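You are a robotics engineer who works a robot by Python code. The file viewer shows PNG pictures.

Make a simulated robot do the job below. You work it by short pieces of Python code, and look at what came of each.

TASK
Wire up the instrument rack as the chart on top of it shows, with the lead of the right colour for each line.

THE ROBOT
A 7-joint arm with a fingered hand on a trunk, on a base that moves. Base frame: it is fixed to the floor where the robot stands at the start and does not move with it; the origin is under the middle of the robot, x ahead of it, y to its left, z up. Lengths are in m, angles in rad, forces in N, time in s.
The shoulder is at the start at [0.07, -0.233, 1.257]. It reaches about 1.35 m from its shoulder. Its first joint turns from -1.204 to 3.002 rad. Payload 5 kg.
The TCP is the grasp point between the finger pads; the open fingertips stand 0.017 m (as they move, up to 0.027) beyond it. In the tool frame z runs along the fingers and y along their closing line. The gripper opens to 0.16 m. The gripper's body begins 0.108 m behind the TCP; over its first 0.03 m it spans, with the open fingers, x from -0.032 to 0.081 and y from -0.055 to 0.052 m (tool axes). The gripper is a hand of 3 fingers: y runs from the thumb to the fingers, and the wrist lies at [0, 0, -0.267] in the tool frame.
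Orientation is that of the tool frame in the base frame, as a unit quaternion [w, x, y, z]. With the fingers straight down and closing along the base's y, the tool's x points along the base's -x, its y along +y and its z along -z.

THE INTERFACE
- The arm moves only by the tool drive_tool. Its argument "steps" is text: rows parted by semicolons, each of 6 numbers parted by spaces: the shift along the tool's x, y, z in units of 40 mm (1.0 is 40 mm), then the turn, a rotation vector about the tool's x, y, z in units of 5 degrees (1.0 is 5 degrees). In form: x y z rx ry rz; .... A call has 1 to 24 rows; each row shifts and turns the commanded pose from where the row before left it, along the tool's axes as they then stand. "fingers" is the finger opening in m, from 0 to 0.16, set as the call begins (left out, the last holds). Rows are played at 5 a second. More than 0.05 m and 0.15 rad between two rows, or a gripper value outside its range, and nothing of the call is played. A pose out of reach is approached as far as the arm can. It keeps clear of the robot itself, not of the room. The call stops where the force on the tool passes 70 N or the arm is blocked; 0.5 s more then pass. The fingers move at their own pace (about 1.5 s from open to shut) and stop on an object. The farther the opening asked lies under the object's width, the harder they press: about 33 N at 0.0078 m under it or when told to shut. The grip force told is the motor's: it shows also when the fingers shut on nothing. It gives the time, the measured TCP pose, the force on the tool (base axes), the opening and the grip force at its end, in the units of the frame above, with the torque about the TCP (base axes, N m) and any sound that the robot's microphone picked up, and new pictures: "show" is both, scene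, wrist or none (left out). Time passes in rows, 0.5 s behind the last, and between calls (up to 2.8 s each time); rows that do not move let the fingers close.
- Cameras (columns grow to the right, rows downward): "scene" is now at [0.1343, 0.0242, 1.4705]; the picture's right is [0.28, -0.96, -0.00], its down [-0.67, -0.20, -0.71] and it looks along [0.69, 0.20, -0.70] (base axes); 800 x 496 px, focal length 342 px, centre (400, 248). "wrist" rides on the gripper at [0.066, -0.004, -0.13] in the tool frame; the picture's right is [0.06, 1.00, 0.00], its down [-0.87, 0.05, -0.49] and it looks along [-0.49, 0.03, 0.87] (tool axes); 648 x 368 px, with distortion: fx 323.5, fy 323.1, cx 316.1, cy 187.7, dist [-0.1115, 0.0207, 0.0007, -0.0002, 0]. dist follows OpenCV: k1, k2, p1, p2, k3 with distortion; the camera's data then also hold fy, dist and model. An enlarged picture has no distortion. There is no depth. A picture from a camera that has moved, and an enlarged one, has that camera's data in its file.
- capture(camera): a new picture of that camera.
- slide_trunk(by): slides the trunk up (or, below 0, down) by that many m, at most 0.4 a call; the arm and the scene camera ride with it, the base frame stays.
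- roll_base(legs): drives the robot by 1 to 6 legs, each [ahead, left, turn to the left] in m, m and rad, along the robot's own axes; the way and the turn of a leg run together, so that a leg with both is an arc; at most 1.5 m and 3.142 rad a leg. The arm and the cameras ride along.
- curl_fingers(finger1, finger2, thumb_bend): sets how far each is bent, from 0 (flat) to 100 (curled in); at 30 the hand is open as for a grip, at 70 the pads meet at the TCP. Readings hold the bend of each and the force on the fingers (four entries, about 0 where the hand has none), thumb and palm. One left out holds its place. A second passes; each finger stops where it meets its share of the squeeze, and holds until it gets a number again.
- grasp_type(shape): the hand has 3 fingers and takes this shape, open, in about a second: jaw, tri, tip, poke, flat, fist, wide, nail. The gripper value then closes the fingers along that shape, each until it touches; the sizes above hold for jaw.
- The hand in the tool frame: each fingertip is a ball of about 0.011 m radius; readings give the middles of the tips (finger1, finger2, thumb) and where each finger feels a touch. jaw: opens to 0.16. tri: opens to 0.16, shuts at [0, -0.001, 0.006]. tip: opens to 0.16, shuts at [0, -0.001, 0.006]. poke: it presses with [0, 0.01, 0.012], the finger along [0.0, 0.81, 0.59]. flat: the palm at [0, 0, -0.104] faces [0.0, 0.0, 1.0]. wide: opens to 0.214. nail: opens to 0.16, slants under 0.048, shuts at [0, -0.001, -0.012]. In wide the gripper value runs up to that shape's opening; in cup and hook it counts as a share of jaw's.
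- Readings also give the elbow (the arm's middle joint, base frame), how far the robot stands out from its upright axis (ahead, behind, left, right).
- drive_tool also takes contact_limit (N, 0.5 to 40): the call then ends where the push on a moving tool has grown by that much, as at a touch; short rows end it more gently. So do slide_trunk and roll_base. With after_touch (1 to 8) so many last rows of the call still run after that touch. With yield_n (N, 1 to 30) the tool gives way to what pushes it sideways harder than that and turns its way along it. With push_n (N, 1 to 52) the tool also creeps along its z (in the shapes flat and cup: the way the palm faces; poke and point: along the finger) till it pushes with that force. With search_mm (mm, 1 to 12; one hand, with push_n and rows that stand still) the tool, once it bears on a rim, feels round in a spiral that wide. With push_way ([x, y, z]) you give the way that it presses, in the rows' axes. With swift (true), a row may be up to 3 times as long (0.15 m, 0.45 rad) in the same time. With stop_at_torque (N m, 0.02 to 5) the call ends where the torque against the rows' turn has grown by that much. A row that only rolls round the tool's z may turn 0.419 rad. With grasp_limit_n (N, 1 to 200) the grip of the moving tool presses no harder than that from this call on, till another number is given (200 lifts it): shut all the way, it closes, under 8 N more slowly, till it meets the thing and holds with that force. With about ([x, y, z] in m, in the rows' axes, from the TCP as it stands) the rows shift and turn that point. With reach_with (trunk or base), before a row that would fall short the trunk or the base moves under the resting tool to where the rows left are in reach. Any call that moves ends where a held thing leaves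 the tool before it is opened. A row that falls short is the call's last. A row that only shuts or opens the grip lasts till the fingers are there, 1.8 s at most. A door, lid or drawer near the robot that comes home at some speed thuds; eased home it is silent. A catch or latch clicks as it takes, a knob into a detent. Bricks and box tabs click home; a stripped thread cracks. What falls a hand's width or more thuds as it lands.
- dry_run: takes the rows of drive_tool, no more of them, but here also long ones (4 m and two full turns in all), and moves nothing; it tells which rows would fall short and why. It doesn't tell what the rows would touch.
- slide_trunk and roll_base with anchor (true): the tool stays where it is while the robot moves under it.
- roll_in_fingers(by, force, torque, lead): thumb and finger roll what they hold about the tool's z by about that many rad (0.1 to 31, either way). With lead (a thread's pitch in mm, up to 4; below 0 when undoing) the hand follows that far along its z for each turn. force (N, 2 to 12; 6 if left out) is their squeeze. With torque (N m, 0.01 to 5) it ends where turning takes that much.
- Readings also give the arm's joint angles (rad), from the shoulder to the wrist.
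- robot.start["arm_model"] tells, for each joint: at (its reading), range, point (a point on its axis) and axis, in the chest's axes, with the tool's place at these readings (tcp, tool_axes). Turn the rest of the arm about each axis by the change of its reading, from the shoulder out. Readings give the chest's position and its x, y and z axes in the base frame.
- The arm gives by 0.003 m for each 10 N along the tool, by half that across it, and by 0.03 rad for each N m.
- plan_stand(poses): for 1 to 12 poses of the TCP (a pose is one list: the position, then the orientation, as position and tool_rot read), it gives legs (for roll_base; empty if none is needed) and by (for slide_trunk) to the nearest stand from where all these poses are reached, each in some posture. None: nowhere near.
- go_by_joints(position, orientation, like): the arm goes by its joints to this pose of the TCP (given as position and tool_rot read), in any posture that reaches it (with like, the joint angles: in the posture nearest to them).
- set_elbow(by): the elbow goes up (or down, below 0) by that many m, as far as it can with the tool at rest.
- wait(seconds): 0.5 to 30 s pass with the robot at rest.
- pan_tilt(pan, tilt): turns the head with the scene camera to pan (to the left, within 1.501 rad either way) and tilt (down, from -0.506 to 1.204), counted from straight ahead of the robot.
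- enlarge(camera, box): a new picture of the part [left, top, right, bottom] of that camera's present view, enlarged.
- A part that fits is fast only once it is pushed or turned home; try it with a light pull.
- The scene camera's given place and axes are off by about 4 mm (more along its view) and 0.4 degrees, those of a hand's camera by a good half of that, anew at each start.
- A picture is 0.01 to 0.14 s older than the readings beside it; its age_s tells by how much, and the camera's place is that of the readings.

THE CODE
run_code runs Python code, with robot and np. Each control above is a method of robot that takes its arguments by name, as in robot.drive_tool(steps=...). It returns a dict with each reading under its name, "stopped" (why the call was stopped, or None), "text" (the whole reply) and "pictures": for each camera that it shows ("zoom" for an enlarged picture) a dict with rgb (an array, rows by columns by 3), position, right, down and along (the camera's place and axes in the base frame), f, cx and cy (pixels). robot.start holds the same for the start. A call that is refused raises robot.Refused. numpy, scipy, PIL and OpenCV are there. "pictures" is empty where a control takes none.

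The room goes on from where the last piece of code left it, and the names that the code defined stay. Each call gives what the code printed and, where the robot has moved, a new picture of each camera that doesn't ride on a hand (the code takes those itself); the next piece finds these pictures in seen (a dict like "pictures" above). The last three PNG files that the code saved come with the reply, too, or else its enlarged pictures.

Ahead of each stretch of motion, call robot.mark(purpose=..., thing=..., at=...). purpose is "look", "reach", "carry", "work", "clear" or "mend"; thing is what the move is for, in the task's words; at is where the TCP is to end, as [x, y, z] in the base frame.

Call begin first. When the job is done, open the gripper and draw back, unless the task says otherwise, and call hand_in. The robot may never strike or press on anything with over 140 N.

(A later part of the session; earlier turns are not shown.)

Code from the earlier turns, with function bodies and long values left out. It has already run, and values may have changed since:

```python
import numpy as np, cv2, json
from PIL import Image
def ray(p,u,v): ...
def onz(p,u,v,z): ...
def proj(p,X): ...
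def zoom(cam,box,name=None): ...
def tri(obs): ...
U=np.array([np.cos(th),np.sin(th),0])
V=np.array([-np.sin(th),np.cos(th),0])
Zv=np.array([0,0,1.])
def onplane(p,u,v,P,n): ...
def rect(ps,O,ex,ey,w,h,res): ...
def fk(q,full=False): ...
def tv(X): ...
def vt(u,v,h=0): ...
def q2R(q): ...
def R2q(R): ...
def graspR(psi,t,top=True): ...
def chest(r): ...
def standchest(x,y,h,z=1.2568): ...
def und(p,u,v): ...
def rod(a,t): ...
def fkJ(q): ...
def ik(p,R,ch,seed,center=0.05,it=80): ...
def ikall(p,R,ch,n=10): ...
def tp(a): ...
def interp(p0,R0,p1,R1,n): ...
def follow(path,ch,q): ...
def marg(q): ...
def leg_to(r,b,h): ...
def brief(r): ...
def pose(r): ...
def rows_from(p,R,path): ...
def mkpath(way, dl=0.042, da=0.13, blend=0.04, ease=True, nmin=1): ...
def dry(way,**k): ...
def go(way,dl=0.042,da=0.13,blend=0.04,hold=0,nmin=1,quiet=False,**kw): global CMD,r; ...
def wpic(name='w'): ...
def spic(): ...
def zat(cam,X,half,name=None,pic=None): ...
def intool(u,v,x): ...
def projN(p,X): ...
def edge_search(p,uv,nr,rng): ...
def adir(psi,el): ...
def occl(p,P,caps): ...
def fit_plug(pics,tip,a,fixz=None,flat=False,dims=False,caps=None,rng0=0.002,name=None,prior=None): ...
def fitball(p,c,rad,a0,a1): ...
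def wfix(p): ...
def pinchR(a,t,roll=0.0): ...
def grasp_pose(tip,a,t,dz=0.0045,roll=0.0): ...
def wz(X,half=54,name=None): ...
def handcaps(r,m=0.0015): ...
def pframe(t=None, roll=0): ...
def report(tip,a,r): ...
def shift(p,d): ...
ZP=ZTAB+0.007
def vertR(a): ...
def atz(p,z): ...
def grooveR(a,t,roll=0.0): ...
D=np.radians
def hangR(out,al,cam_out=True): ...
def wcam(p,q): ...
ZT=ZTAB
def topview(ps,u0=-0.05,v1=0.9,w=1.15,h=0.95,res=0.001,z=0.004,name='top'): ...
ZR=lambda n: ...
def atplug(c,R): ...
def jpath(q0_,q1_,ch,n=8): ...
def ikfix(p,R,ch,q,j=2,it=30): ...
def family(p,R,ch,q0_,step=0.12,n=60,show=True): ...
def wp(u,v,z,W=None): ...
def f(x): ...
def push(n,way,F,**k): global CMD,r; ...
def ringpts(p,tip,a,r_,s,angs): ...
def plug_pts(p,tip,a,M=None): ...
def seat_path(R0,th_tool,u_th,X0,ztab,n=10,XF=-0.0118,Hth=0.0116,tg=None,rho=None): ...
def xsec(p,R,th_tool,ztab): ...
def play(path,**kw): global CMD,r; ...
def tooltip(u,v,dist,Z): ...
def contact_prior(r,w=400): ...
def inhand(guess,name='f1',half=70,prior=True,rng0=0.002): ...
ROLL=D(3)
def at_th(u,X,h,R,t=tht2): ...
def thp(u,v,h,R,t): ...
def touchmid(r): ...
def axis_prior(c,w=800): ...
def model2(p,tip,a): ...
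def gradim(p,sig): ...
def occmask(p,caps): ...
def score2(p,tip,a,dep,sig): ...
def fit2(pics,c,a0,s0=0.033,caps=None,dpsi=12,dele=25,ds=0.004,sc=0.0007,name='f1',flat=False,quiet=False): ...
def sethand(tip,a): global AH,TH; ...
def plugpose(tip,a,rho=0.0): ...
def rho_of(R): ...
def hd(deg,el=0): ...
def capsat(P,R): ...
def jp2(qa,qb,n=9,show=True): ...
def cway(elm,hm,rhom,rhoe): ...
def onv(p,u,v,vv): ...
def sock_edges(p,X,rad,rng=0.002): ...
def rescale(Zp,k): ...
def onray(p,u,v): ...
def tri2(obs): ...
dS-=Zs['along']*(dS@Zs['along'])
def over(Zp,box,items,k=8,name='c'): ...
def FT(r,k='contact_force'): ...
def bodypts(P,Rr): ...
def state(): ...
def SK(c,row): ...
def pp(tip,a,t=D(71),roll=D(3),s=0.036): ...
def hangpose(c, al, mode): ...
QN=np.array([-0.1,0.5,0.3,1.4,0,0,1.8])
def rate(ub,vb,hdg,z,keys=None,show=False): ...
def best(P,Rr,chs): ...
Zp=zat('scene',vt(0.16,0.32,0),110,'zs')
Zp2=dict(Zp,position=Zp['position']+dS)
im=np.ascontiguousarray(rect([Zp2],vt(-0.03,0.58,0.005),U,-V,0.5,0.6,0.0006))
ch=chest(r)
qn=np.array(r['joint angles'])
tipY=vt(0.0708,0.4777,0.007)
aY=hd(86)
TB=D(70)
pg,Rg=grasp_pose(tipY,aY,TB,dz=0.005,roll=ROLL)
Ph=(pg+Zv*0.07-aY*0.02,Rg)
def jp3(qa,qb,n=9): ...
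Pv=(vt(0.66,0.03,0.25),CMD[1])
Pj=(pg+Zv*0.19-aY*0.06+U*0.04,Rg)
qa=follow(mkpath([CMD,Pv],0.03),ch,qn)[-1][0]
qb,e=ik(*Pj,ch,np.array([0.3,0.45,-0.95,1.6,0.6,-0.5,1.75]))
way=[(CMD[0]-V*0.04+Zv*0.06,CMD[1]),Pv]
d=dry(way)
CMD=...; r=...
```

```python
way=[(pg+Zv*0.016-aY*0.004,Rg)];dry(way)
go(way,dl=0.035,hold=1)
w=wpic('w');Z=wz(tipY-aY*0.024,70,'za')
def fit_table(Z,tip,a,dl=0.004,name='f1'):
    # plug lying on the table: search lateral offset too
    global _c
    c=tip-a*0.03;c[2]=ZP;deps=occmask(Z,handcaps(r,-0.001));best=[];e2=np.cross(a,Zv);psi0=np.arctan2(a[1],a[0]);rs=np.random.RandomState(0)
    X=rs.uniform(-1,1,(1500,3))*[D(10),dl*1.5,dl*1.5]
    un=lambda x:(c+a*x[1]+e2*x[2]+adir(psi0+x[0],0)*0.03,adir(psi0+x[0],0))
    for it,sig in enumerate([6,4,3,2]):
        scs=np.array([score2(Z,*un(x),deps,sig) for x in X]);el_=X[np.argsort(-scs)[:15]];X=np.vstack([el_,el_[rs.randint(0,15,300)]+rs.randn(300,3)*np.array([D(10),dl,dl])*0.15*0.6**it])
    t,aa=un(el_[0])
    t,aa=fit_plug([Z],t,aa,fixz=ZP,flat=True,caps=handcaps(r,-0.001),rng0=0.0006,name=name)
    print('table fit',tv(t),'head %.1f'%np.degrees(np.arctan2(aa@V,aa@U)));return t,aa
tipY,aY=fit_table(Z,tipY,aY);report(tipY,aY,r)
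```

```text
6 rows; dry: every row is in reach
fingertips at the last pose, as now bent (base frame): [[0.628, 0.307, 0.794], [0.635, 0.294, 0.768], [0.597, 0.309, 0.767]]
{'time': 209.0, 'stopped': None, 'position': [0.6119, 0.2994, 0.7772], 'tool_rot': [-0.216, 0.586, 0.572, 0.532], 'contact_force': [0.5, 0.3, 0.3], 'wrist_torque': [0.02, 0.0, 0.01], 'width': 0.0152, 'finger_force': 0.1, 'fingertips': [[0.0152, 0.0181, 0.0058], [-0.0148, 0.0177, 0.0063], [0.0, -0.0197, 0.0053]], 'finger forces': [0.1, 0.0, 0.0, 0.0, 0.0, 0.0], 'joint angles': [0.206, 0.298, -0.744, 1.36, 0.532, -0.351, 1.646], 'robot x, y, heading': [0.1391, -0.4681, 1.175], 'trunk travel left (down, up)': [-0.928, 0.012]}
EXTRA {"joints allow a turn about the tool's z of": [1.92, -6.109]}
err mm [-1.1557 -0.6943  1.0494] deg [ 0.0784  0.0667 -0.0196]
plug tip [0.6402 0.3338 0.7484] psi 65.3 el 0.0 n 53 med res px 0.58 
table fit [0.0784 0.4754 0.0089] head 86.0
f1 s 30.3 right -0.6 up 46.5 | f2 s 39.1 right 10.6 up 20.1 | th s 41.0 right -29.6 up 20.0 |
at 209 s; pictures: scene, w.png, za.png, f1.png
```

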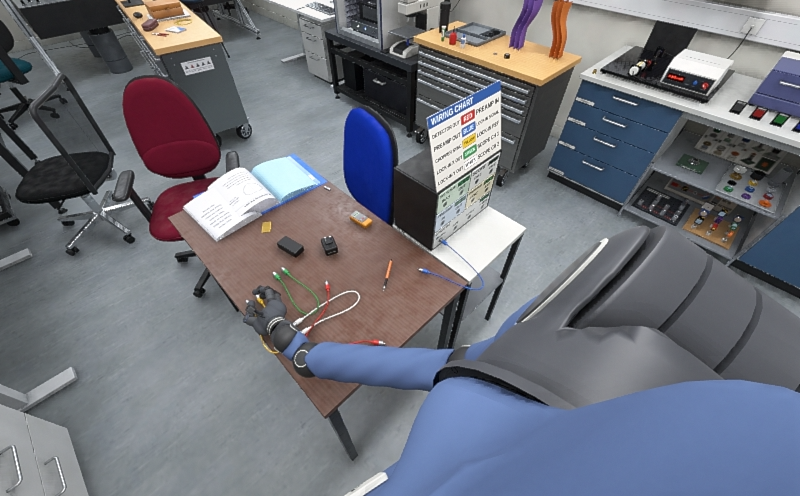

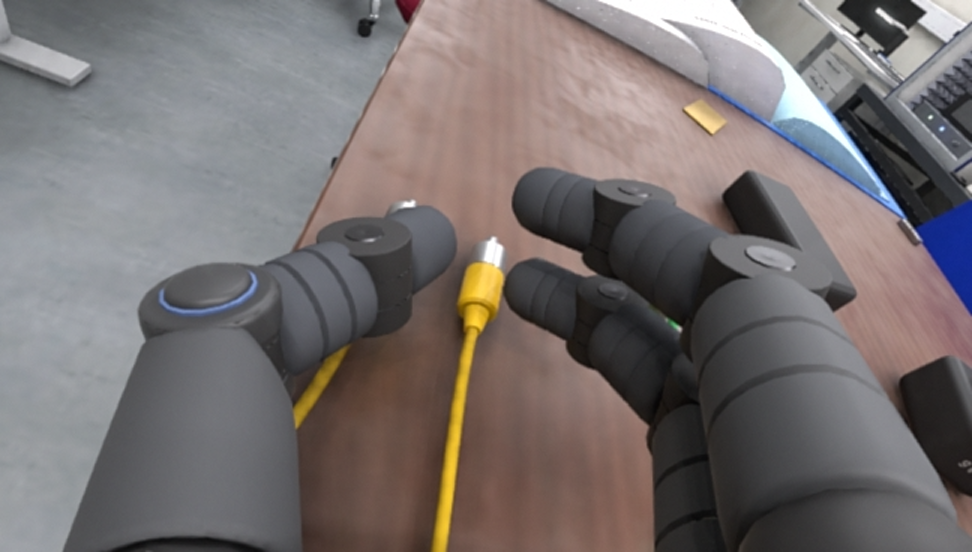

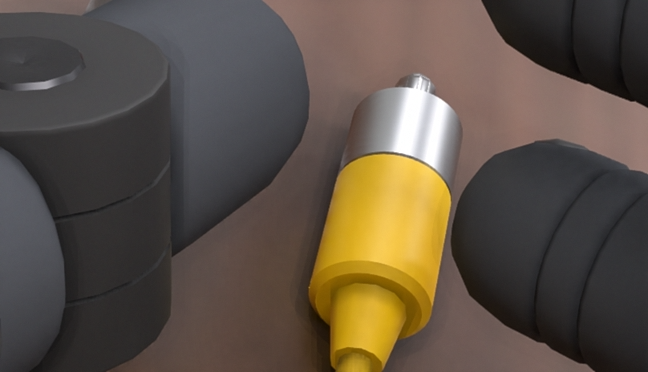

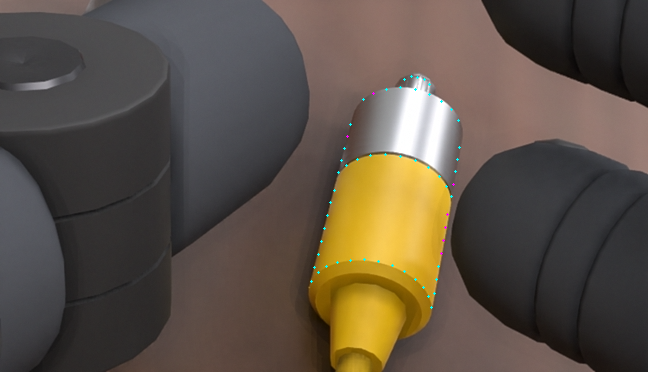

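```python
def toZ(t,Z,z=ZP):
    d=t-Z['position'];return Z['position']+d*((z-Z['position'][2])/d[2])
tipY=toZ(tipY-aY*0.02,Z)+aY*0.02;print(tv(tipY))
pg,Rg=grasp_pose(tipY,aY,TB,dz=0.005,roll=ROLL)
go([(pg+Zv*0.011,Rg),(pg+Zv*0.0005,Rg)],dl=0.008,blend=0.003,quiet=True)
push(4,-Zv,6);report(tipY,aY,r)
r=robot.curl_fingers(finger2=85,thumb_bend=71);brief(r);report(tipY,aY,r);print(r['bend'])
def wedge(r):
    F=np.array(r['fingertips']);T=[np.array(t) for t in r['touch'][1:]]
    n2=(T[0]-F[1]);nt=(T[1]-F[2]);return np.degrees(np.pi-np.arccos(n2@nt/np.linalg.norm(n2)/np.linalg.norm(nt)))/2,np.linalg.norm(T[0]-T[1]),np.linalg.norm(F[1]-F[2])
if r['touch'][1] and r['touch'][2]:print('half wedge, touch dist, tip dist',wedge(r))
Z=wz(tipY-aY*0.024,70,'za')
```

```text
[0.0791 0.4772 0.007 ]
{'time': 211.4, 'stopped': None, 'position': [0.6235, 0.3003, 0.7607], 'tool_rot': [-0.217, 0.587, 0.572, 0.53], 'contact_force': [1.0, -1.7, 5.6], 'wrist_torque': [-0.05, 0.21, 0.06], 'width': 0.0164, 'finger_force': 0.1, 'fingertips': [[0.0152, 0.0181, 0.0058], [-0.0148, 0.0177, 0.0063], [-0.0001, -0.0196, 0.0045]], 'finger forces': [0.0, 0.1, 0.0, 0.1, 3.3, 0.0], 'joint angles': [0.216, 0.3, -0.745, 1.309, 0.517, -0.318, 1.681], 'robot x, y, heading': [0.1391, -0.4681, 1.175], 'trunk travel left (down, up)': [-0.928, 0.012]}
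EXTRA {'mean force': [0.55, -1.14, 4.56], 'touch': [None, None, [0.0033, -0.0345, 0.0025]], "joints allow a turn about the tool's z of": [1.92, -6.109]}
f1 s 26.4 right 9.0 up 31.8 | f2 s 35.3 right 20.1 up 5.4 | th s 38.0 right -19.9 up 5.7 | 
{'time': 212.4, 'stopped': None, 'position': [0.6224, 0.3013, 0.7625], 'tool_rot': [-0.215, 0.585, 0.571, 0.534], 'contact_force': [0.4, -0.2, 7.0], 'wrist_torque': [0.06, -0.08, -0.01], 'width': 0.021, 'finger_force': 13.1, 'fingertips': [[0.0152, 0.0181, 0.0058], [-0.0149, 0.0103, 0.0032], [0.0, -0.0143, 0.0064]], 'finger forces': [0.0, 14.9, 0.0, 0.0, 12.0, 0.1], 'joint angles': [0.216, 0.298, -0.747, 1.307, 0.524, -0.316, 1.674], 'robot x, y, heading': [0.1391, -0.4681, 1.175], 'trunk travel left (down, up)': [-0.928, 0.012]}
EXTRA {'mean force': [0.62, -0.97, 6.79], 'touch': [None, [-0.0148, 0.0046, 0.0093], [-0.0074, -0.0078, 0.006]]}
f1 s 26.1 right 7.6 up 33.8 | f2 s 38.8 right 12.0 up 5.7 | th s 34.8 right -16.5 up 8.7 | 
[66.0, 71.0, 70.0]
half wedge, touch dist, tip dist (np.float64(30.368938316128947), np.float64(0.014812494725737457), np.float64(0.02893803725203214))
at 212 s; pictures: scene, za.png
```

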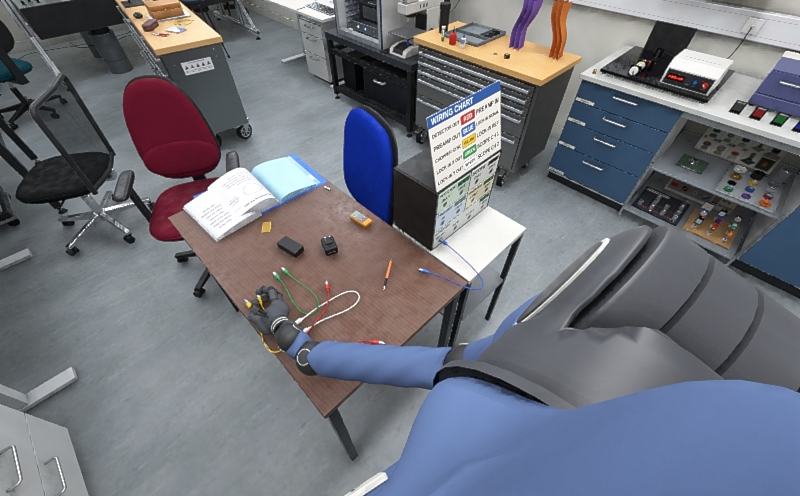

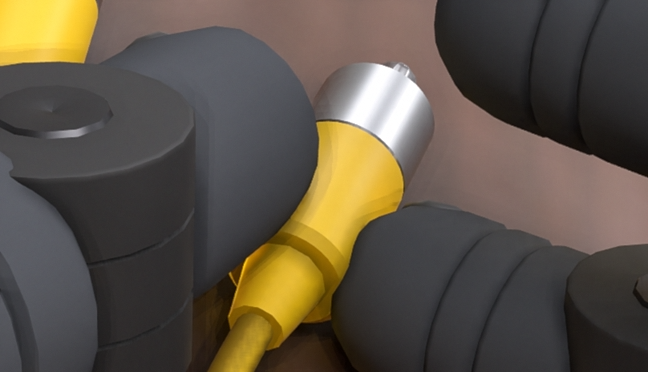

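```python
robot.mark(purpose='carry',thing='yellow plug to LOCK-IN REF',at=[float(x) for x in SK(1,0)-V*0.03])
CMD=(pose(r)[0],CMD[1])
go([(CMD[0]+Zv*0.022,CMD[1])],dl=0.008,hold=1)
if r['touch'][1] and r['touch'][2]:
    print('half wedge, touch dist, tip dist',wedge(r));c=touchmid(r);Z=wz(c+aY*0.012,70,'za')
    tipD,aD=fit2([Z],c,hd(78,-3),s0=0.036,caps=handcaps(r,-0.002),dpsi=12,dele=15,ds=0.004,sc=0.0012,name='f1');report(tipD,aD,r);sethand(tipD,aD)
```

```text
{'time': 213.6, 'stopped': None, 'position': [0.623, 0.3006, 0.7812], 'tool_rot': [-0.215, 0.585, 0.573, 0.531], 'contact_force': [0.1, 0.3, 0.5], 'wrist_torque': [-0.01, 0.03, 0.0], 'width': 0.0212, 'finger_force': 12.1, 'fingertips': [[0.0152, 0.0181, 0.0058], [-0.015, 0.0095, 0.0009], [-0.0007, -0.0153, 0.0072]], 'finger forces': [0.1, 11.9, 0.0, 0.0, 11.6, 0.0], 'joint angles': [0.209, 0.311, -0.735, 1.361, 0.518, -0.354, 1.655], 'robot x, y, heading': [0.1391, -0.4681, 1.175], 'trunk travel left (down, up)': [-0.927, 0.013]}
EXTRA {'touch': [None, [-0.0138, 0.0018, 0.0057], [-0.0062, -0.0089, 0.0065]], "joints allow a turn about the tool's z of": [1.92, -6.109]}
err mm [ 0.6 -0.7 -3.3] deg [-0.0907 -0.0174  0.1081]
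half wedge, touch dist, tip dist (np.float64(20.073918704728687), np.float64(0.013148764200486674), np.float64(0.029312454690796536))
fit: tv [0.0832 0.4717 0.026 ] head 73.3 el -3.1 s 32.7 off -0.8 -1.9 n 40 res 0.50 sd deg [0.3 0.3]
f1 s 21.6 right 8.4 up 32.3 | f2 s 34.1 right 15.5 up 3.9 | th s 33.9 right -13.7 up 5.3 | 
in hand mm [-5.7525  5.7539 37.1893] [0.1696 0.3285 0.9292] angle to z 21.7
at 214 s; pictures: scene, za.png, f1.png
```

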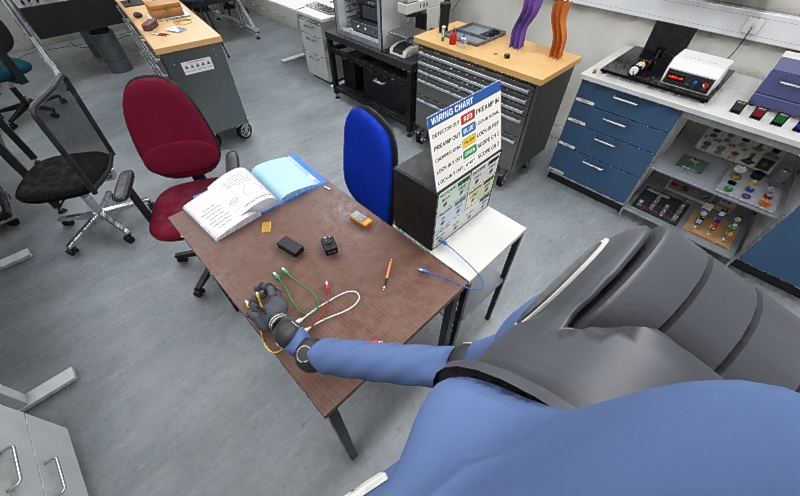

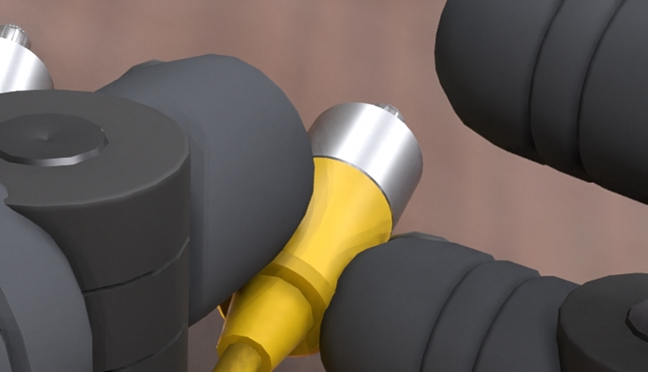

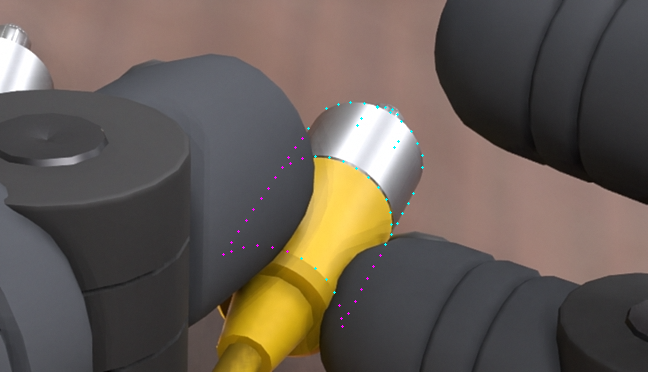

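```python
r=robot.curl_fingers(finger2=85,thumb_bend=74);brief(r)
def meas_hand(s0=0.036,dpsi=12,dele=12,name='f1',a0=None,quiet=False):
    global Z,tipD,aD
    p,R=pose(r);c=touchmid(r);a0=R@AH if a0 is None else a0
    F=np.array(r['fingertips']);cm=p+R@((F[1]+F[2])/2);c=c+(c-cm)*1.0   # axis lies beyond the chord of the touches
    Z=wz(c+a0*0.012,70,'za')
    tipD,aD=fit2([Z],c,a0,s0=s0,caps=handcaps(r,-0.002),dpsi=dpsi,dele=dele,ds=0.004,sc=0.0008,name=name);report(tipD,aD,r);sethand(tipD,aD)
    print('half wedge %.0f'%wedge(r)[0],'nail s %.1f'%((TH-(F[0]+[0.0055,-0.002,0.012]))@AH*1e3))
if r['touch'][1] and r['touch'][2]:meas_hand()
```

```text
{'time': 214.8, 'stopped': None, 'position': [0.6228, 0.3006, 0.7812], 'tool_rot': [-0.215, 0.586, 0.573, 0.532], 'contact_force': [-0.9, 0.1, -0.9], 'wrist_torque': [-0.01, -0.01, 0.01], 'width': 0.014, 'finger_force': 0.0, 'fingertips': [[0.0152, 0.0181, 0.0058], [-0.0152, 0.0034, -0.0021], [0.0, -0.0061, 0.0007]], 'finger forces': [0.0, 0.1, 0.0, 0.0, 0.0, 0.1], 'joint angles': [0.209, 0.311, -0.737, 1.361, 0.518, -0.354, 1.655], 'robot x, y, heading': [0.1391, -0.4681, 1.175], 'trunk travel left (down, up)': [-0.927, 0.013]}
EXTRA {'mean force': [-0.11, -0.33, -0.11]}
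Traceback (most recent call last):
  File "code139", line 10, in <module>
    if r['touch'][1] and r['touch'][2]:meas_hand()
       ~^^^^^^^^^
KeyError: 'touch'
at 215 s; pictures: scene
```

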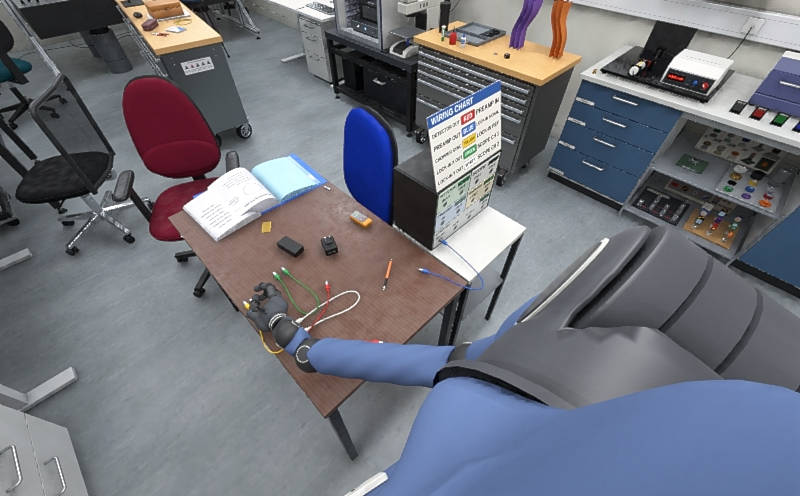

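```python
w=wpic('w');Zp=zat('scene',vt(0.08,0.40,0),67,'zs')
```

```text
at 215 s; pictures: w.png, zs.png
```

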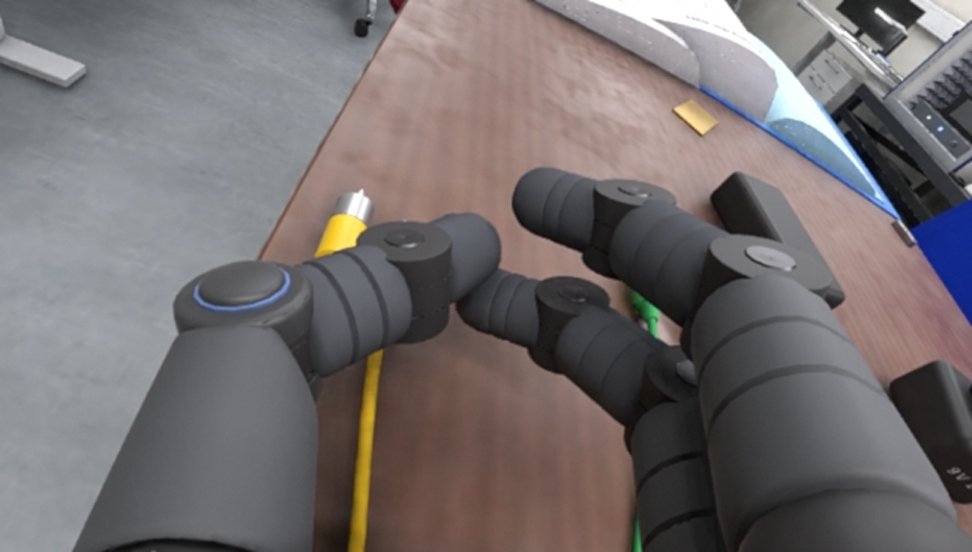

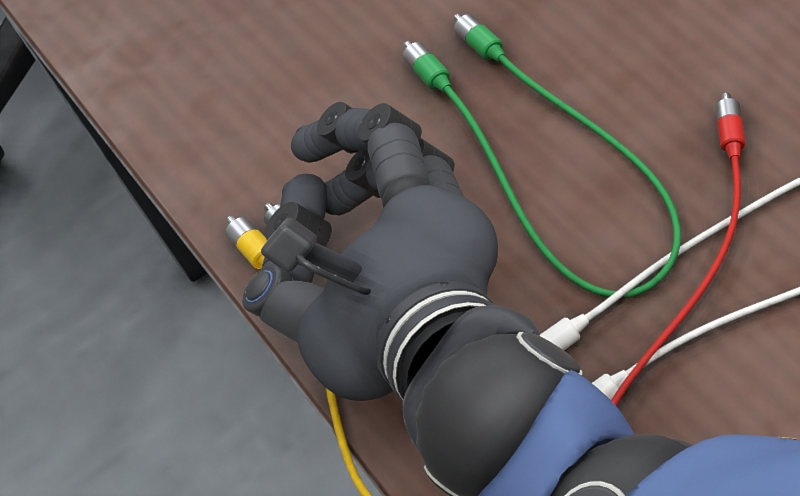

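```python
Wn=wfix(w);Zp2=dict(Zp,position=Zp['position']+dS)
print('Y1 wrist',tv(wp(361,191,ZP)),tv(wp(335,248,ZP)));print('Y1 scene',tv(onz(Zp2,229,217,ZP)),'Y2 scene',tv(onz(Zp2,267,205,ZP)))
print('Y2 cord',tv(wp(374,360,ZT+.0025)),tv(wp(357,545,ZT+.0025)))
print('edge',[tv(wp(a,b,ZT)).round(4) for a,b in ((405,8),(330,148),(260,258))])
Z=wz(wp(345,225,ZP),70,'za')
tipY,aY=fit_table(Z,wp(361,191,ZP),hd(88));
```

```text
Y1 wrist [0.0337 0.4821 0.007 ] [0.033  0.4506 0.007 ]
Y1 scene [0.0259 0.4845 0.007 ] Y2 scene [0.0454 0.4765 0.007 ]
Y2 cord [0.0566 0.4168 0.0025] [0.0644 0.3642 0.0025]
edge [array([0.0123, 0.674 , 0.    ]), array([0.0147, 0.5077, 0.    ]), array([0.0114, 0.4411, 0.    ])]
plug tip [0.6006 0.3549 0.7466] psi 71.1 el 0.0 n 47 med res px 0.73 
table fit [0.0338 0.4812 0.0071] head 91.8
at 215 s; pictures: za.png, f1.png
```

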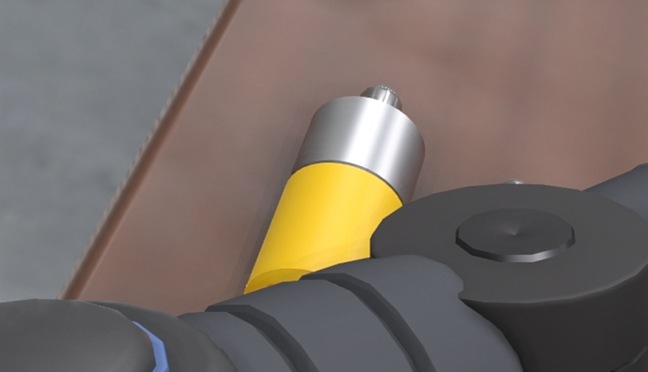

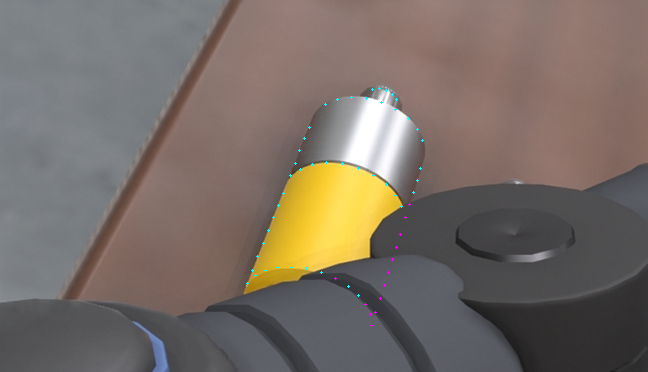

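```python
print('edge',tv(onz(Z,228,0,ZT)),tv(onz(Z,62,297,ZT)),'Y2 tip',tv(onz(Z,516,186,ZP)))
SG=0.035
pg,Rg=grasp_pose(tipY,aY,TB,dz=0.005,roll=D(0))
robot.mark(purpose='mend',thing='yellow plug',at=[float(x) for x in pg])
CMD=(pose(r)[0],CMD[1])
go([(pg+Zv*0.018-U*0.004,Rg)],dl=0.015,hold=2,fingers=0.018)
w=wpic('w');Z=wz(tipY-aY*0.028+U*0.005,80,'za')
```

```text
edge [0.0104 0.4951 0.    ] [0.0105 0.4401 0.    ] Y2 tip [0.053 0.475 0.007]
{'time': 216.3, 'stopped': None, 'position': [0.5808, 0.3212, 0.7768], 'tool_rot': [-0.225, 0.545, 0.611, 0.528], 'contact_force': [0.6, 0.4, 0.0], 'wrist_torque': [-0.01, -0.01, 0.0], 'width': 0.0182, 'finger_force': 0.3, 'fingertips': [[0.0153, 0.019, 0.0057], [-0.0147, 0.0191, 0.0064], [0.0001, -0.0211, 0.005]], 'finger forces': [0.0, 0.1, 0.0, 0.0, 0.0, 0.1], 'joint angles': [0.237, 0.302, -0.785, 1.34, 0.475, -0.333, 1.616], 'robot x, y, heading': [0.1391, -0.4681, 1.175], 'trunk travel left (down, up)': [-0.927, 0.013]}
EXTRA {'mean force': [-0.32, -0.37, 0.13], "joints allow a turn about the tool's z of": [1.92, -5.934]}
err mm [-0.699  -0.5026 -1.3345] deg [0.1523 0.2589 0.1033]
at 216 s; pictures: scene, w.png, za.png
```

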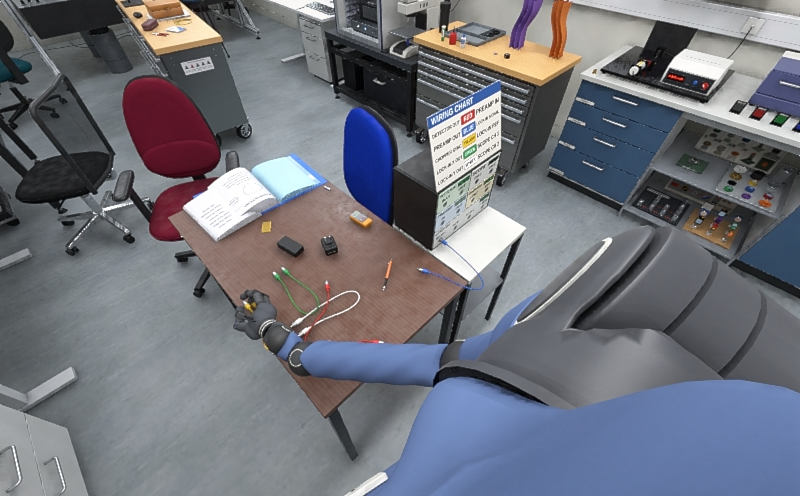

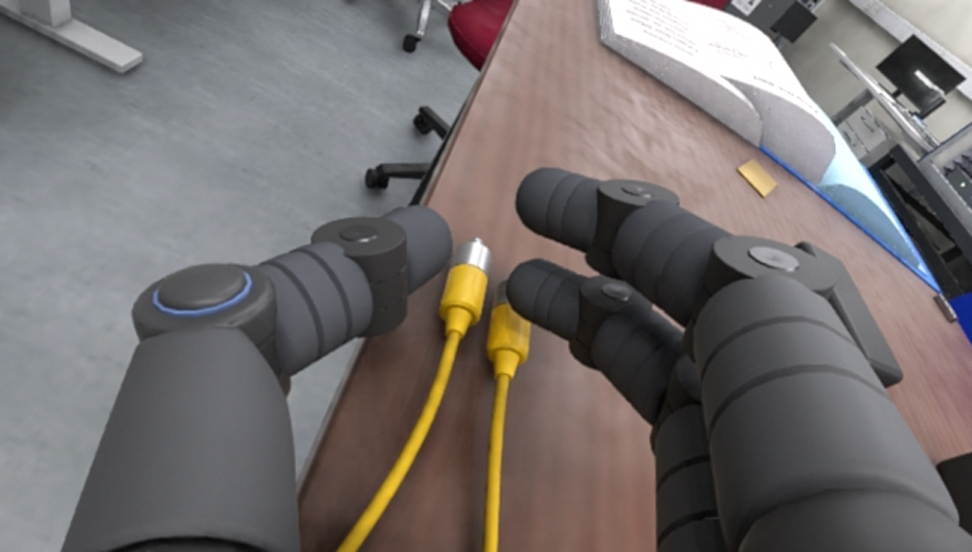

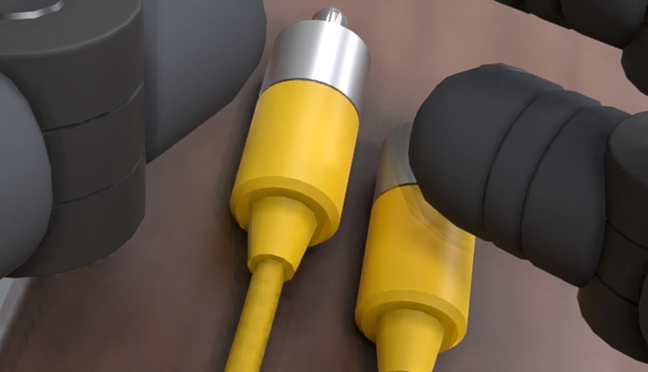

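```python
tipY,aY=fit_table(Z,tipY,aY,name=None);report(tipY,aY,r)
tipY2,aY2=fit_table(Z,vt(0.053,0.472,0.007),hd(98),name='f1');report(tipY2,aY2,r)
for vv in (0.455,0.446,0.437):
    f=lambda t,a:tv(t)[0]+(vv-tv(t)[1])*(a@U)/(a@V)
    print(vv,round(f(tipY,aY),4),round(f(tipY2,aY2),4))
Wn=wfix(w);print('edge',[tv(wp(a,b,ZT)).round(4) for a,b in ((470,100),(425,200),(358,345),(300,485))])
```

```text
plug tip [0.6014 0.3571 0.7466] psi 72.0 el 0.0 n 58 med res px 0.60 
table fit [0.0338 0.4834 0.0071] head 92.7
f1 s 27.8 right 2.3 up 48.9 | f2 s 36.5 right 15.1 up 23.2 | th s 38.6 right -27.6 up 20.2 | 
plug tip [0.6159 0.3424 0.7465] psi 74.4 el 0.0 n 28 med res px 0.99 
table fit [0.0526 0.4748 0.007 ] head 95.1
f1 s 17.6 right -16.8 up 49.0 | f2 s 26.8 right -4.4 up 23.2 | th s 27.1 right -47.2 up 20.2 | 
0.455 0.0352 0.0544
0.446 0.0356 0.0552
0.437 0.036 0.056
edge [array([0.0097, 0.5928, 0.    ]), array([0.0099, 0.4988, 0.    ]), array([0.009 , 0.4229, 0.    ]), array([0.0095, 0.3784, 0.    ])]
at 216 s; pictures: f1.png
```

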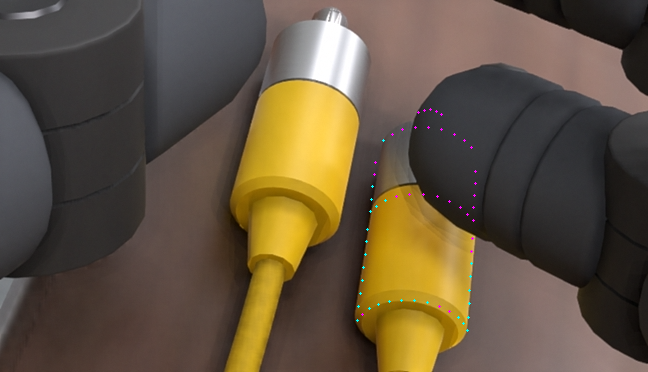

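```python
def tips(r):
    p,R=pose(r);return np.array([p+R@np.array(f) for f in r['fingertips']])
F=tips(r);print([tv(f) for f in F])
sh=vt(0.0452,0.4485,0.0118)-F[1];lat=sh-Zv*sh[2]
go([(CMD[0]+lat-Zv*0.005,CMD[1]),(CMD[0]+sh,CMD[1])],dl=0.003,blend=0.001,contact_limit=7,grasp_limit_n=8)
print([tv(f) for f in tips(r)])
w=wpic('w');Z=wz(tipY-aY*0.028,80,'za')
```

```text
[array([0.0374, 0.4558, 0.056 ]), array([0.0506, 0.4477, 0.0303]), array([0.008 , 0.4436, 0.0272])]
{'time': 218.3, 'stopped': "stopped in row 7: the force on the tool changed by as much as was asked; the commanded pose now lies on the row's line, as far along as the tool got", 'position': [0.5769, 0.3242, 0.7679], 'tool_rot': [-0.225, 0.543, 0.612, 0.528], 'contact_force': [0.0, 1.3, 2.0], 'wrist_torque': [0.0, -0.07, 0.03], 'width': 0.0178, 'finger_force': 0.1, 'fingertips': [[0.0153, 0.019, 0.0057], [-0.0148, 0.0193, 0.0075], [0.0001, -0.0211, 0.005]], 'finger forces': [0.1, 2.1, 0.1, 0.0, 0.0, 0.0], 'joint angles': [0.241, 0.284, -0.784, 1.311, 0.476, -0.309, 1.614], 'robot x, y, heading': [0.1391, -0.4681, 1.175], 'trunk travel left (down, up)': [-0.927, 0.013]}
EXTRA {'touch': [None, [-0.0242, 0.0208, 0.0095], None], "joints allow a turn about the tool's z of": [1.92, -5.934], 'stopped in row 7': "the force on the tool changed by as much as was asked; the commanded pose now lies on the row's line, as far along as the tool got"}
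err mm [ 0.149  -0.172   8.2294] deg [0.1427 0.1123 0.3061]
[array([0.0326, 0.4573, 0.0471]), array([0.0461, 0.4502, 0.021 ]), array([0.0033, 0.4449, 0.0183])]
at 218 s; pictures: scene, w.png, za.png
```

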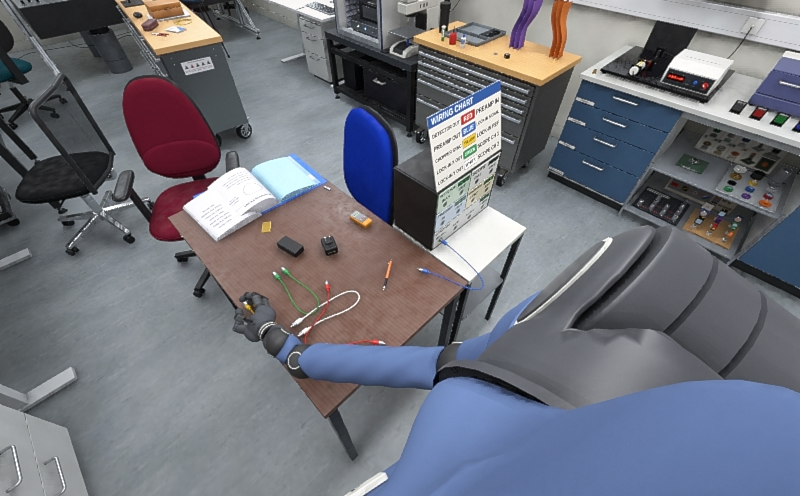

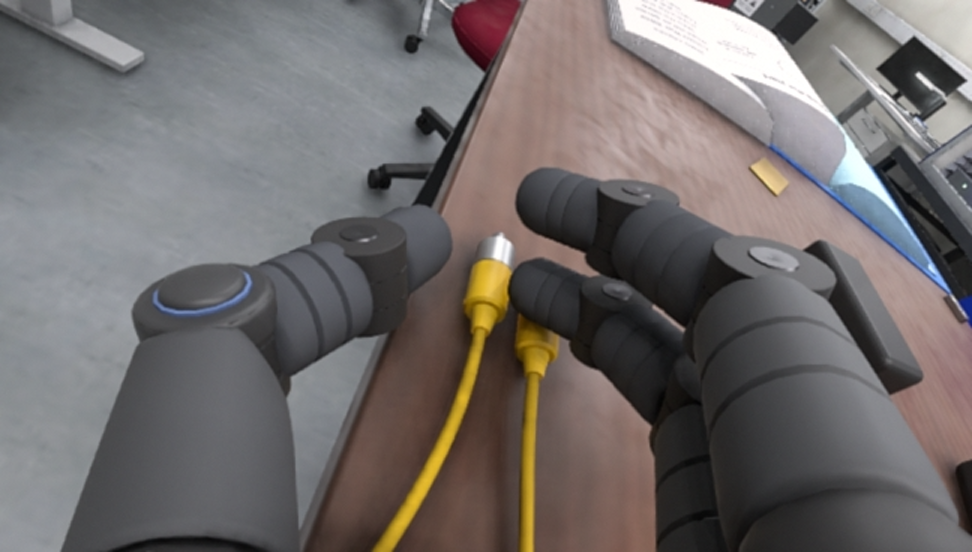

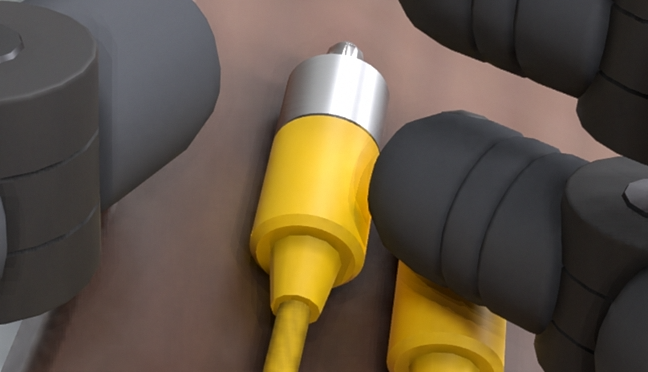

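```python
go([(CMD[0]+U*0.006-Zv*0.001-V*0.001,CMD[1]),(CMD[0]+U*0.011-Zv*0.006-V*0.001,CMD[1])],dl=0.003,blend=0.001,contact_limit=10)
print([tv(f) for f in tips(r)])
w=wpic('w');Z=wz(tipY-aY*0.028,80,'za')
```

```text
{'time': 220.0, 'stopped': "stopped in row 6: the force on the tool changed by as much as was asked; the commanded pose now lies on the row's line, as far along as the tool got", 'position': [0.5819, 0.3225, 0.7676], 'tool_rot': [-0.222, 0.543, 0.612, 0.531], 'contact_force': [-0.3, 0.9, 3.1], 'wrist_torque': [-0.02, -0.06, 0.02], 'width': 0.0178, 'finger_force': 0.1, 'fingertips': [[0.0153, 0.019, 0.0057], [-0.0154, 0.0192, 0.0065], [0.0001, -0.0211, 0.005]], 'finger forces': [0.0, 2.7, 0.0, 0.0, 0.0, 0.0], 'joint angles': [0.237, 0.29, -0.778, 1.314, 0.471, -0.305, 1.609], 'robot x, y, heading': [0.1391, -0.4681, 1.175], 'trunk travel left (down, up)': [-0.927, 0.013]}
EXTRA {'touch': [None, [-0.0235, 0.0221, 0.0088], None], "joints allow a turn about the tool's z of": [1.92, -5.934], 'stopped in row 6': "the force on the tool changed by as much as was asked; the commanded pose now lies on the row's line, as far along as the tool got"}
err mm [-4.9364  3.1237  5.7   ] deg [ 0.0237 -0.3972 -0.2589]
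[array([0.0378, 0.4573, 0.0469]), array([0.0516, 0.4492, 0.0207]), array([0.0087, 0.4452, 0.0179])]
at 220 s; pictures: scene, w.png, za.png
```

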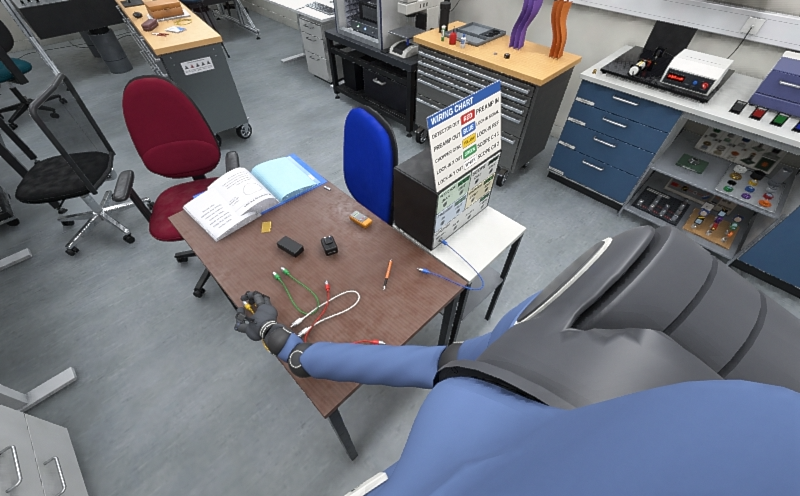

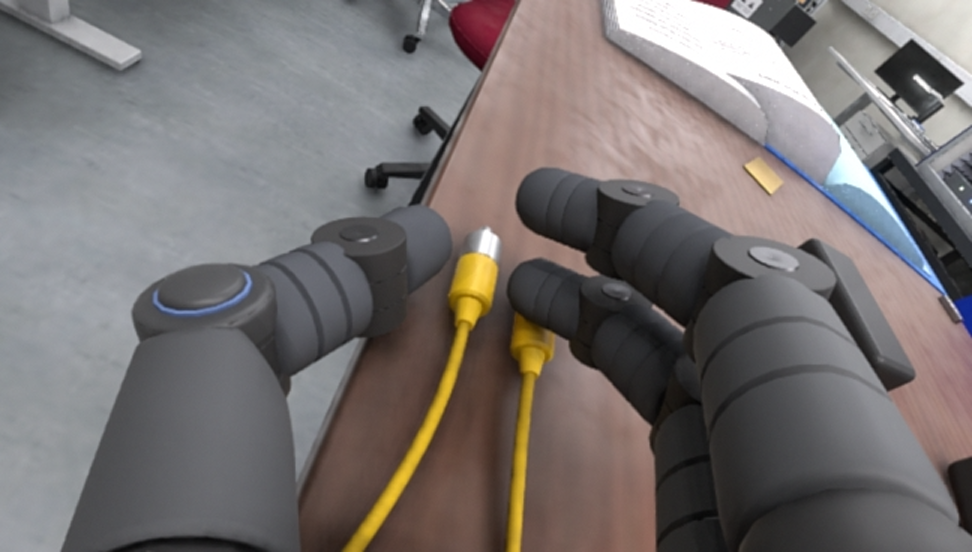

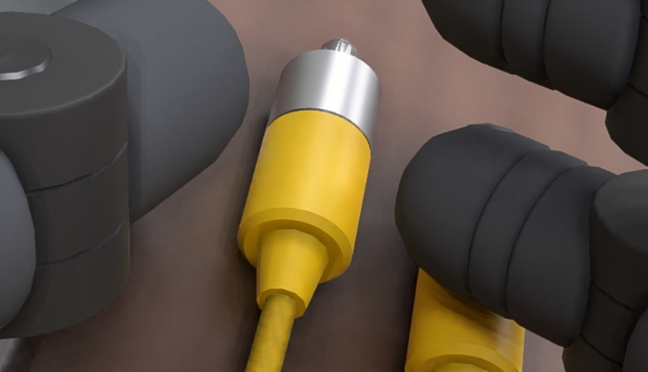

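```python
path=[(CMD[0]+U*0.005*k,CMD[1]) for k in range(1,5)]
play(path,push_n=2,push_way=[float(x) for x in CMD[1].T@(-Zv)]);CMD=(pose(r)[0],CMD[1])
print([tv(f) for f in tips(r)])
pg,Rg=grasp_pose(tipY,aY,TB,dz=0.005,roll=D(0))
go([(CMD[0]+Zv*0.005-U*0.003,CMD[1]),(pg+Zv*0.009+U*0.002,Rg)],dl=0.008,blend=0.003)
print([tv(f) for f in tips(r)])
w=wpic('w')
```

```text
{'time': 221.2, 'stopped': None, 'position': [0.5993, 0.3142, 0.7672], 'tool_rot': [-0.224, 0.542, 0.613, 0.529], 'contact_force': [0.2, 0.3, 2.5], 'wrist_torque': [-0.02, -0.01, 0.01], 'width': 0.0174, 'finger_force': 0.1, 'fingertips': [[0.0153, 0.019, 0.0057], [-0.0146, 0.0199, 0.0065], [0.0001, -0.0211, 0.005]], 'finger forces': [0.0, 1.7, 0.0, 0.0, 0.2, 0.1], 'joint angles': [0.229, 0.312, -0.761, 1.323, 0.45, -0.298, 1.623], 'robot x, y, heading': [0.139, -0.4681, 1.175], 'trunk travel left (down, up)': [-0.927, 0.013]}
EXTRA {'touch': [None, [-0.0237, 0.0222, 0.0076], None], "joints allow a turn about the tool's z of": [1.92, -5.934]}
[array([0.057 , 0.4558, 0.0465]), array([0.0711, 0.4481, 0.0212]), array([0.0279, 0.4435, 0.0175])]
{'time': 222.1, 'stopped': None, 'position': [0.5886, 0.3209, 0.7691], 'tool_rot': [-0.227, 0.543, 0.615, 0.525], 'contact_force': [0.3, 0.3, 0.1], 'wrist_torque': [0.02, -0.01, 0.01], 'width': 0.0174, 'finger_force': 0.2, 'fingertips': [[0.0153, 0.019, 0.0057], [-0.0146, 0.0199, 0.0065], [0.0001, -0.0211, 0.005]], 'finger forces': [0.0, 0.0, 0.0, 0.1, 0.0, 0.0], 'joint angles': [0.234, 0.3, -0.759, 1.323, 0.44, -0.307, 1.62], 'robot x, y, heading': [0.1391, -0.4681, 1.175], 'trunk travel left (down, up)': [-0.927, 0.013]}
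EXTRA {"joints allow a turn about the tool's z of": [1.92, -5.934]}
err mm [ 0.1637 -0.5907  0.0042] deg [-0.1272  0.3623 -0.155 ]
[array([0.0447, 0.4585, 0.0482]), array([0.0586, 0.4506, 0.0229]), array([0.0154, 0.4458, 0.0195])]
at 222 s; pictures: scene, w.png
```

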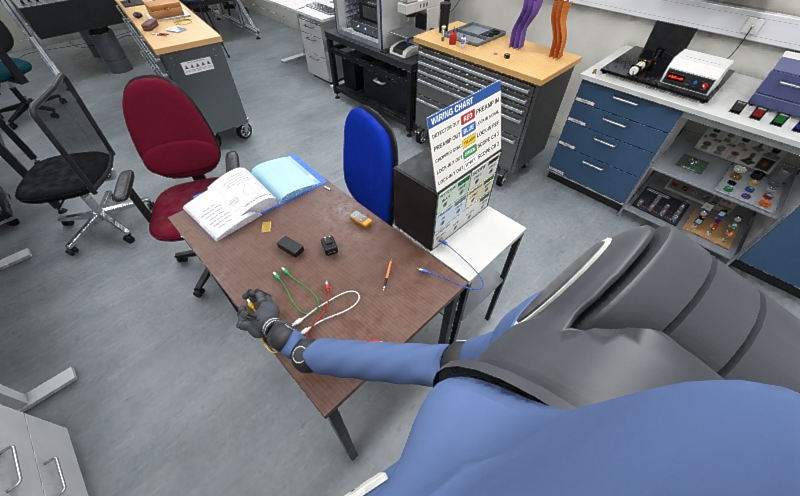

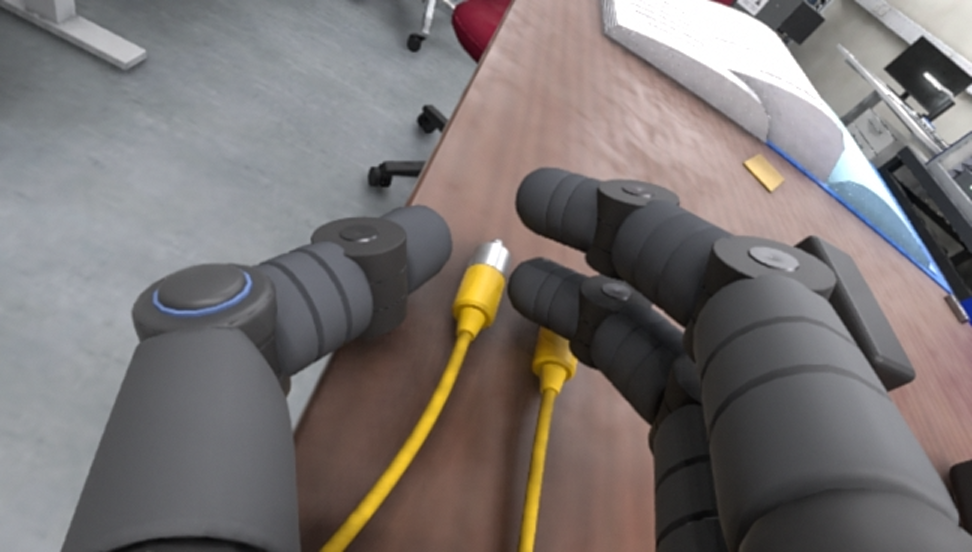

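```python
Wn=wfix(w);t0=wp(498,242,ZP);b0=wp(468,335,ZP);a0=(t0-b0)/np.linalg.norm(t0-b0)
Z=wz(t0-a0*0.026,70,'za');tipY,aY=fit_table(Z,t0,a0);report(tipY,aY,r)
print('Y2 rear',tv(wp(555,368,ZP)),tv(wp(551,392,ZP)))
```

```text
plug tip [0.6111 0.3497 0.7471] psi 67.0 el 0.0 n 56 med res px 0.76 
table fit [0.0455 0.4799 0.0076] head 87.7
f1 s 21.5 right 0.0 up 40.6 | f2 s 28.7 right 14.2 up 15.3 | th s 35.3 right -28.7 up 11.9 | 
Y2 rear [0.077  0.4384 0.007 ] [0.0766 0.4288 0.007 ]
at 222 s; pictures: za.png, f1.png
```

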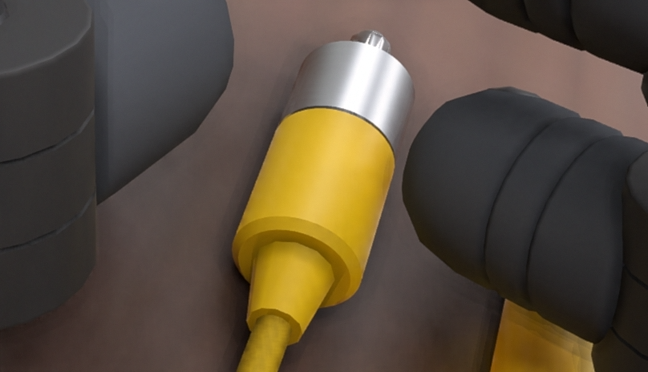

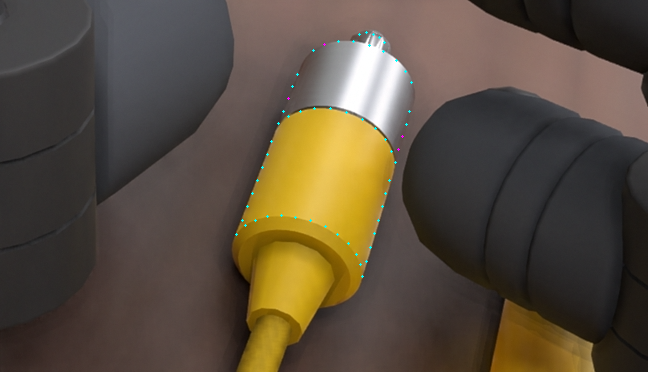

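```python
tipY=toZ(tipY-aY*0.02,Z)+aY*0.02
Rg=pinchR(hd(89),TB,D(3));Ft=np.array(r['fingertips'])
f2t=tipY-aY*0.0338+U*0.0155;f2t[2]=ZT+0.0125
pg=f2t-Rg@Ft[1];print([tv(pg+Rg@f) for f in Ft])
robot.mark(purpose='reach',thing='yellow plug',at=[float(x) for x in pg])
go([(pg+Zv*0.007,Rg),(pg,Rg)],dl=0.005,blend=0.002,quiet=True)
push(3,-Zv,4);report(tipY,aY,r)
r=robot.curl_fingers(finger2=73,thumb_bend=73);brief(r);report(tipY,aY,r);print(r['bend'],[tv(f) for f in tips(r)])
Z=wz(tipY-aY*0.024,70,'za')
```

```text
[array([0.0477, 0.4553, 0.0385]), array([0.0599, 0.4468, 0.0125]), array([0.0164, 0.4446, 0.0112])]
{'time': 224.0, 'stopped': None, 'position': [0.5901, 0.3186, 0.7625], 'tool_rot': [-0.228, 0.573, 0.587, 0.525], 'contact_force': [-1.3, 0.8, 4.7], 'wrist_torque': [-0.08, -0.15, -0.03], 'width': 0.0175, 'finger_force': 0.0, 'fingertips': [[0.0153, 0.019, 0.0057], [-0.0157, 0.0194, 0.0078], [0.0001, -0.0211, 0.005]], 'finger forces': [0.0, 4.6, 0.0, 0.1, 0.0, 0.0], 'joint angles': [0.222, 0.264, -0.735, 1.302, 0.48, -0.305, 1.641], 'robot x, y, heading': [0.1391, -0.4681, 1.175], 'trunk travel left (down, up)': [-0.927, 0.013]}
EXTRA {'mean force': [-1.29, 0.61, 5.05], 'touch': [None, [-0.0237, 0.0311, 0.0011], None], "joints allow a turn about the tool's z of": [1.92, -6.109]}
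f1 s 24.3 right 3.9 up 34.1 | f2 s 31.7 right 16.3 up 6.6 | th s 36.2 right -27.0 up 6.9 | 
{'time': 224.9, 'stopped': None, 'position': [0.5901, 0.3187, 0.7625], 'tool_rot': [-0.228, 0.573, 0.587, 0.525], 'contact_force': [-0.1, -0.4, 5.1], 'wrist_torque': [-0.07, -0.13, 0.02], 'width': 0.0164, 'finger_force': 2.4, 'fingertips': [[0.0153, 0.019, 0.0057], [-0.0154, 0.0186, 0.0075], [-0.0004, -0.0088, 0.0029]], 'finger forces': [0.0, 4.5, 0.1, 0.1, 0.1, 0.0], 'joint angles': [0.222, 0.264, -0.735, 1.302, 0.48, -0.305, 1.641], 'robot x, y, heading': [0.1391, -0.4681, 1.175], 'trunk travel left (down, up)': [-0.927, 0.013]}
EXTRA {'mean force': [-1.31, 0.11, 4.83], 'touch': [None, [-0.0241, 0.0304, 0.0009], None]}
f1 s 24.2 right 3.9 up 34.1 | f2 s 31.9 right 15.4 up 6.6 | th s 36.2 right -15.5 up 11.5 | 
[66.0, 65.0, 71.0] [array([0.0486, 0.4562, 0.0411]), array([0.0598, 0.448 , 0.0136]), array([0.0288, 0.445 , 0.0185])]
at 225 s; pictures: scene, za.png
```

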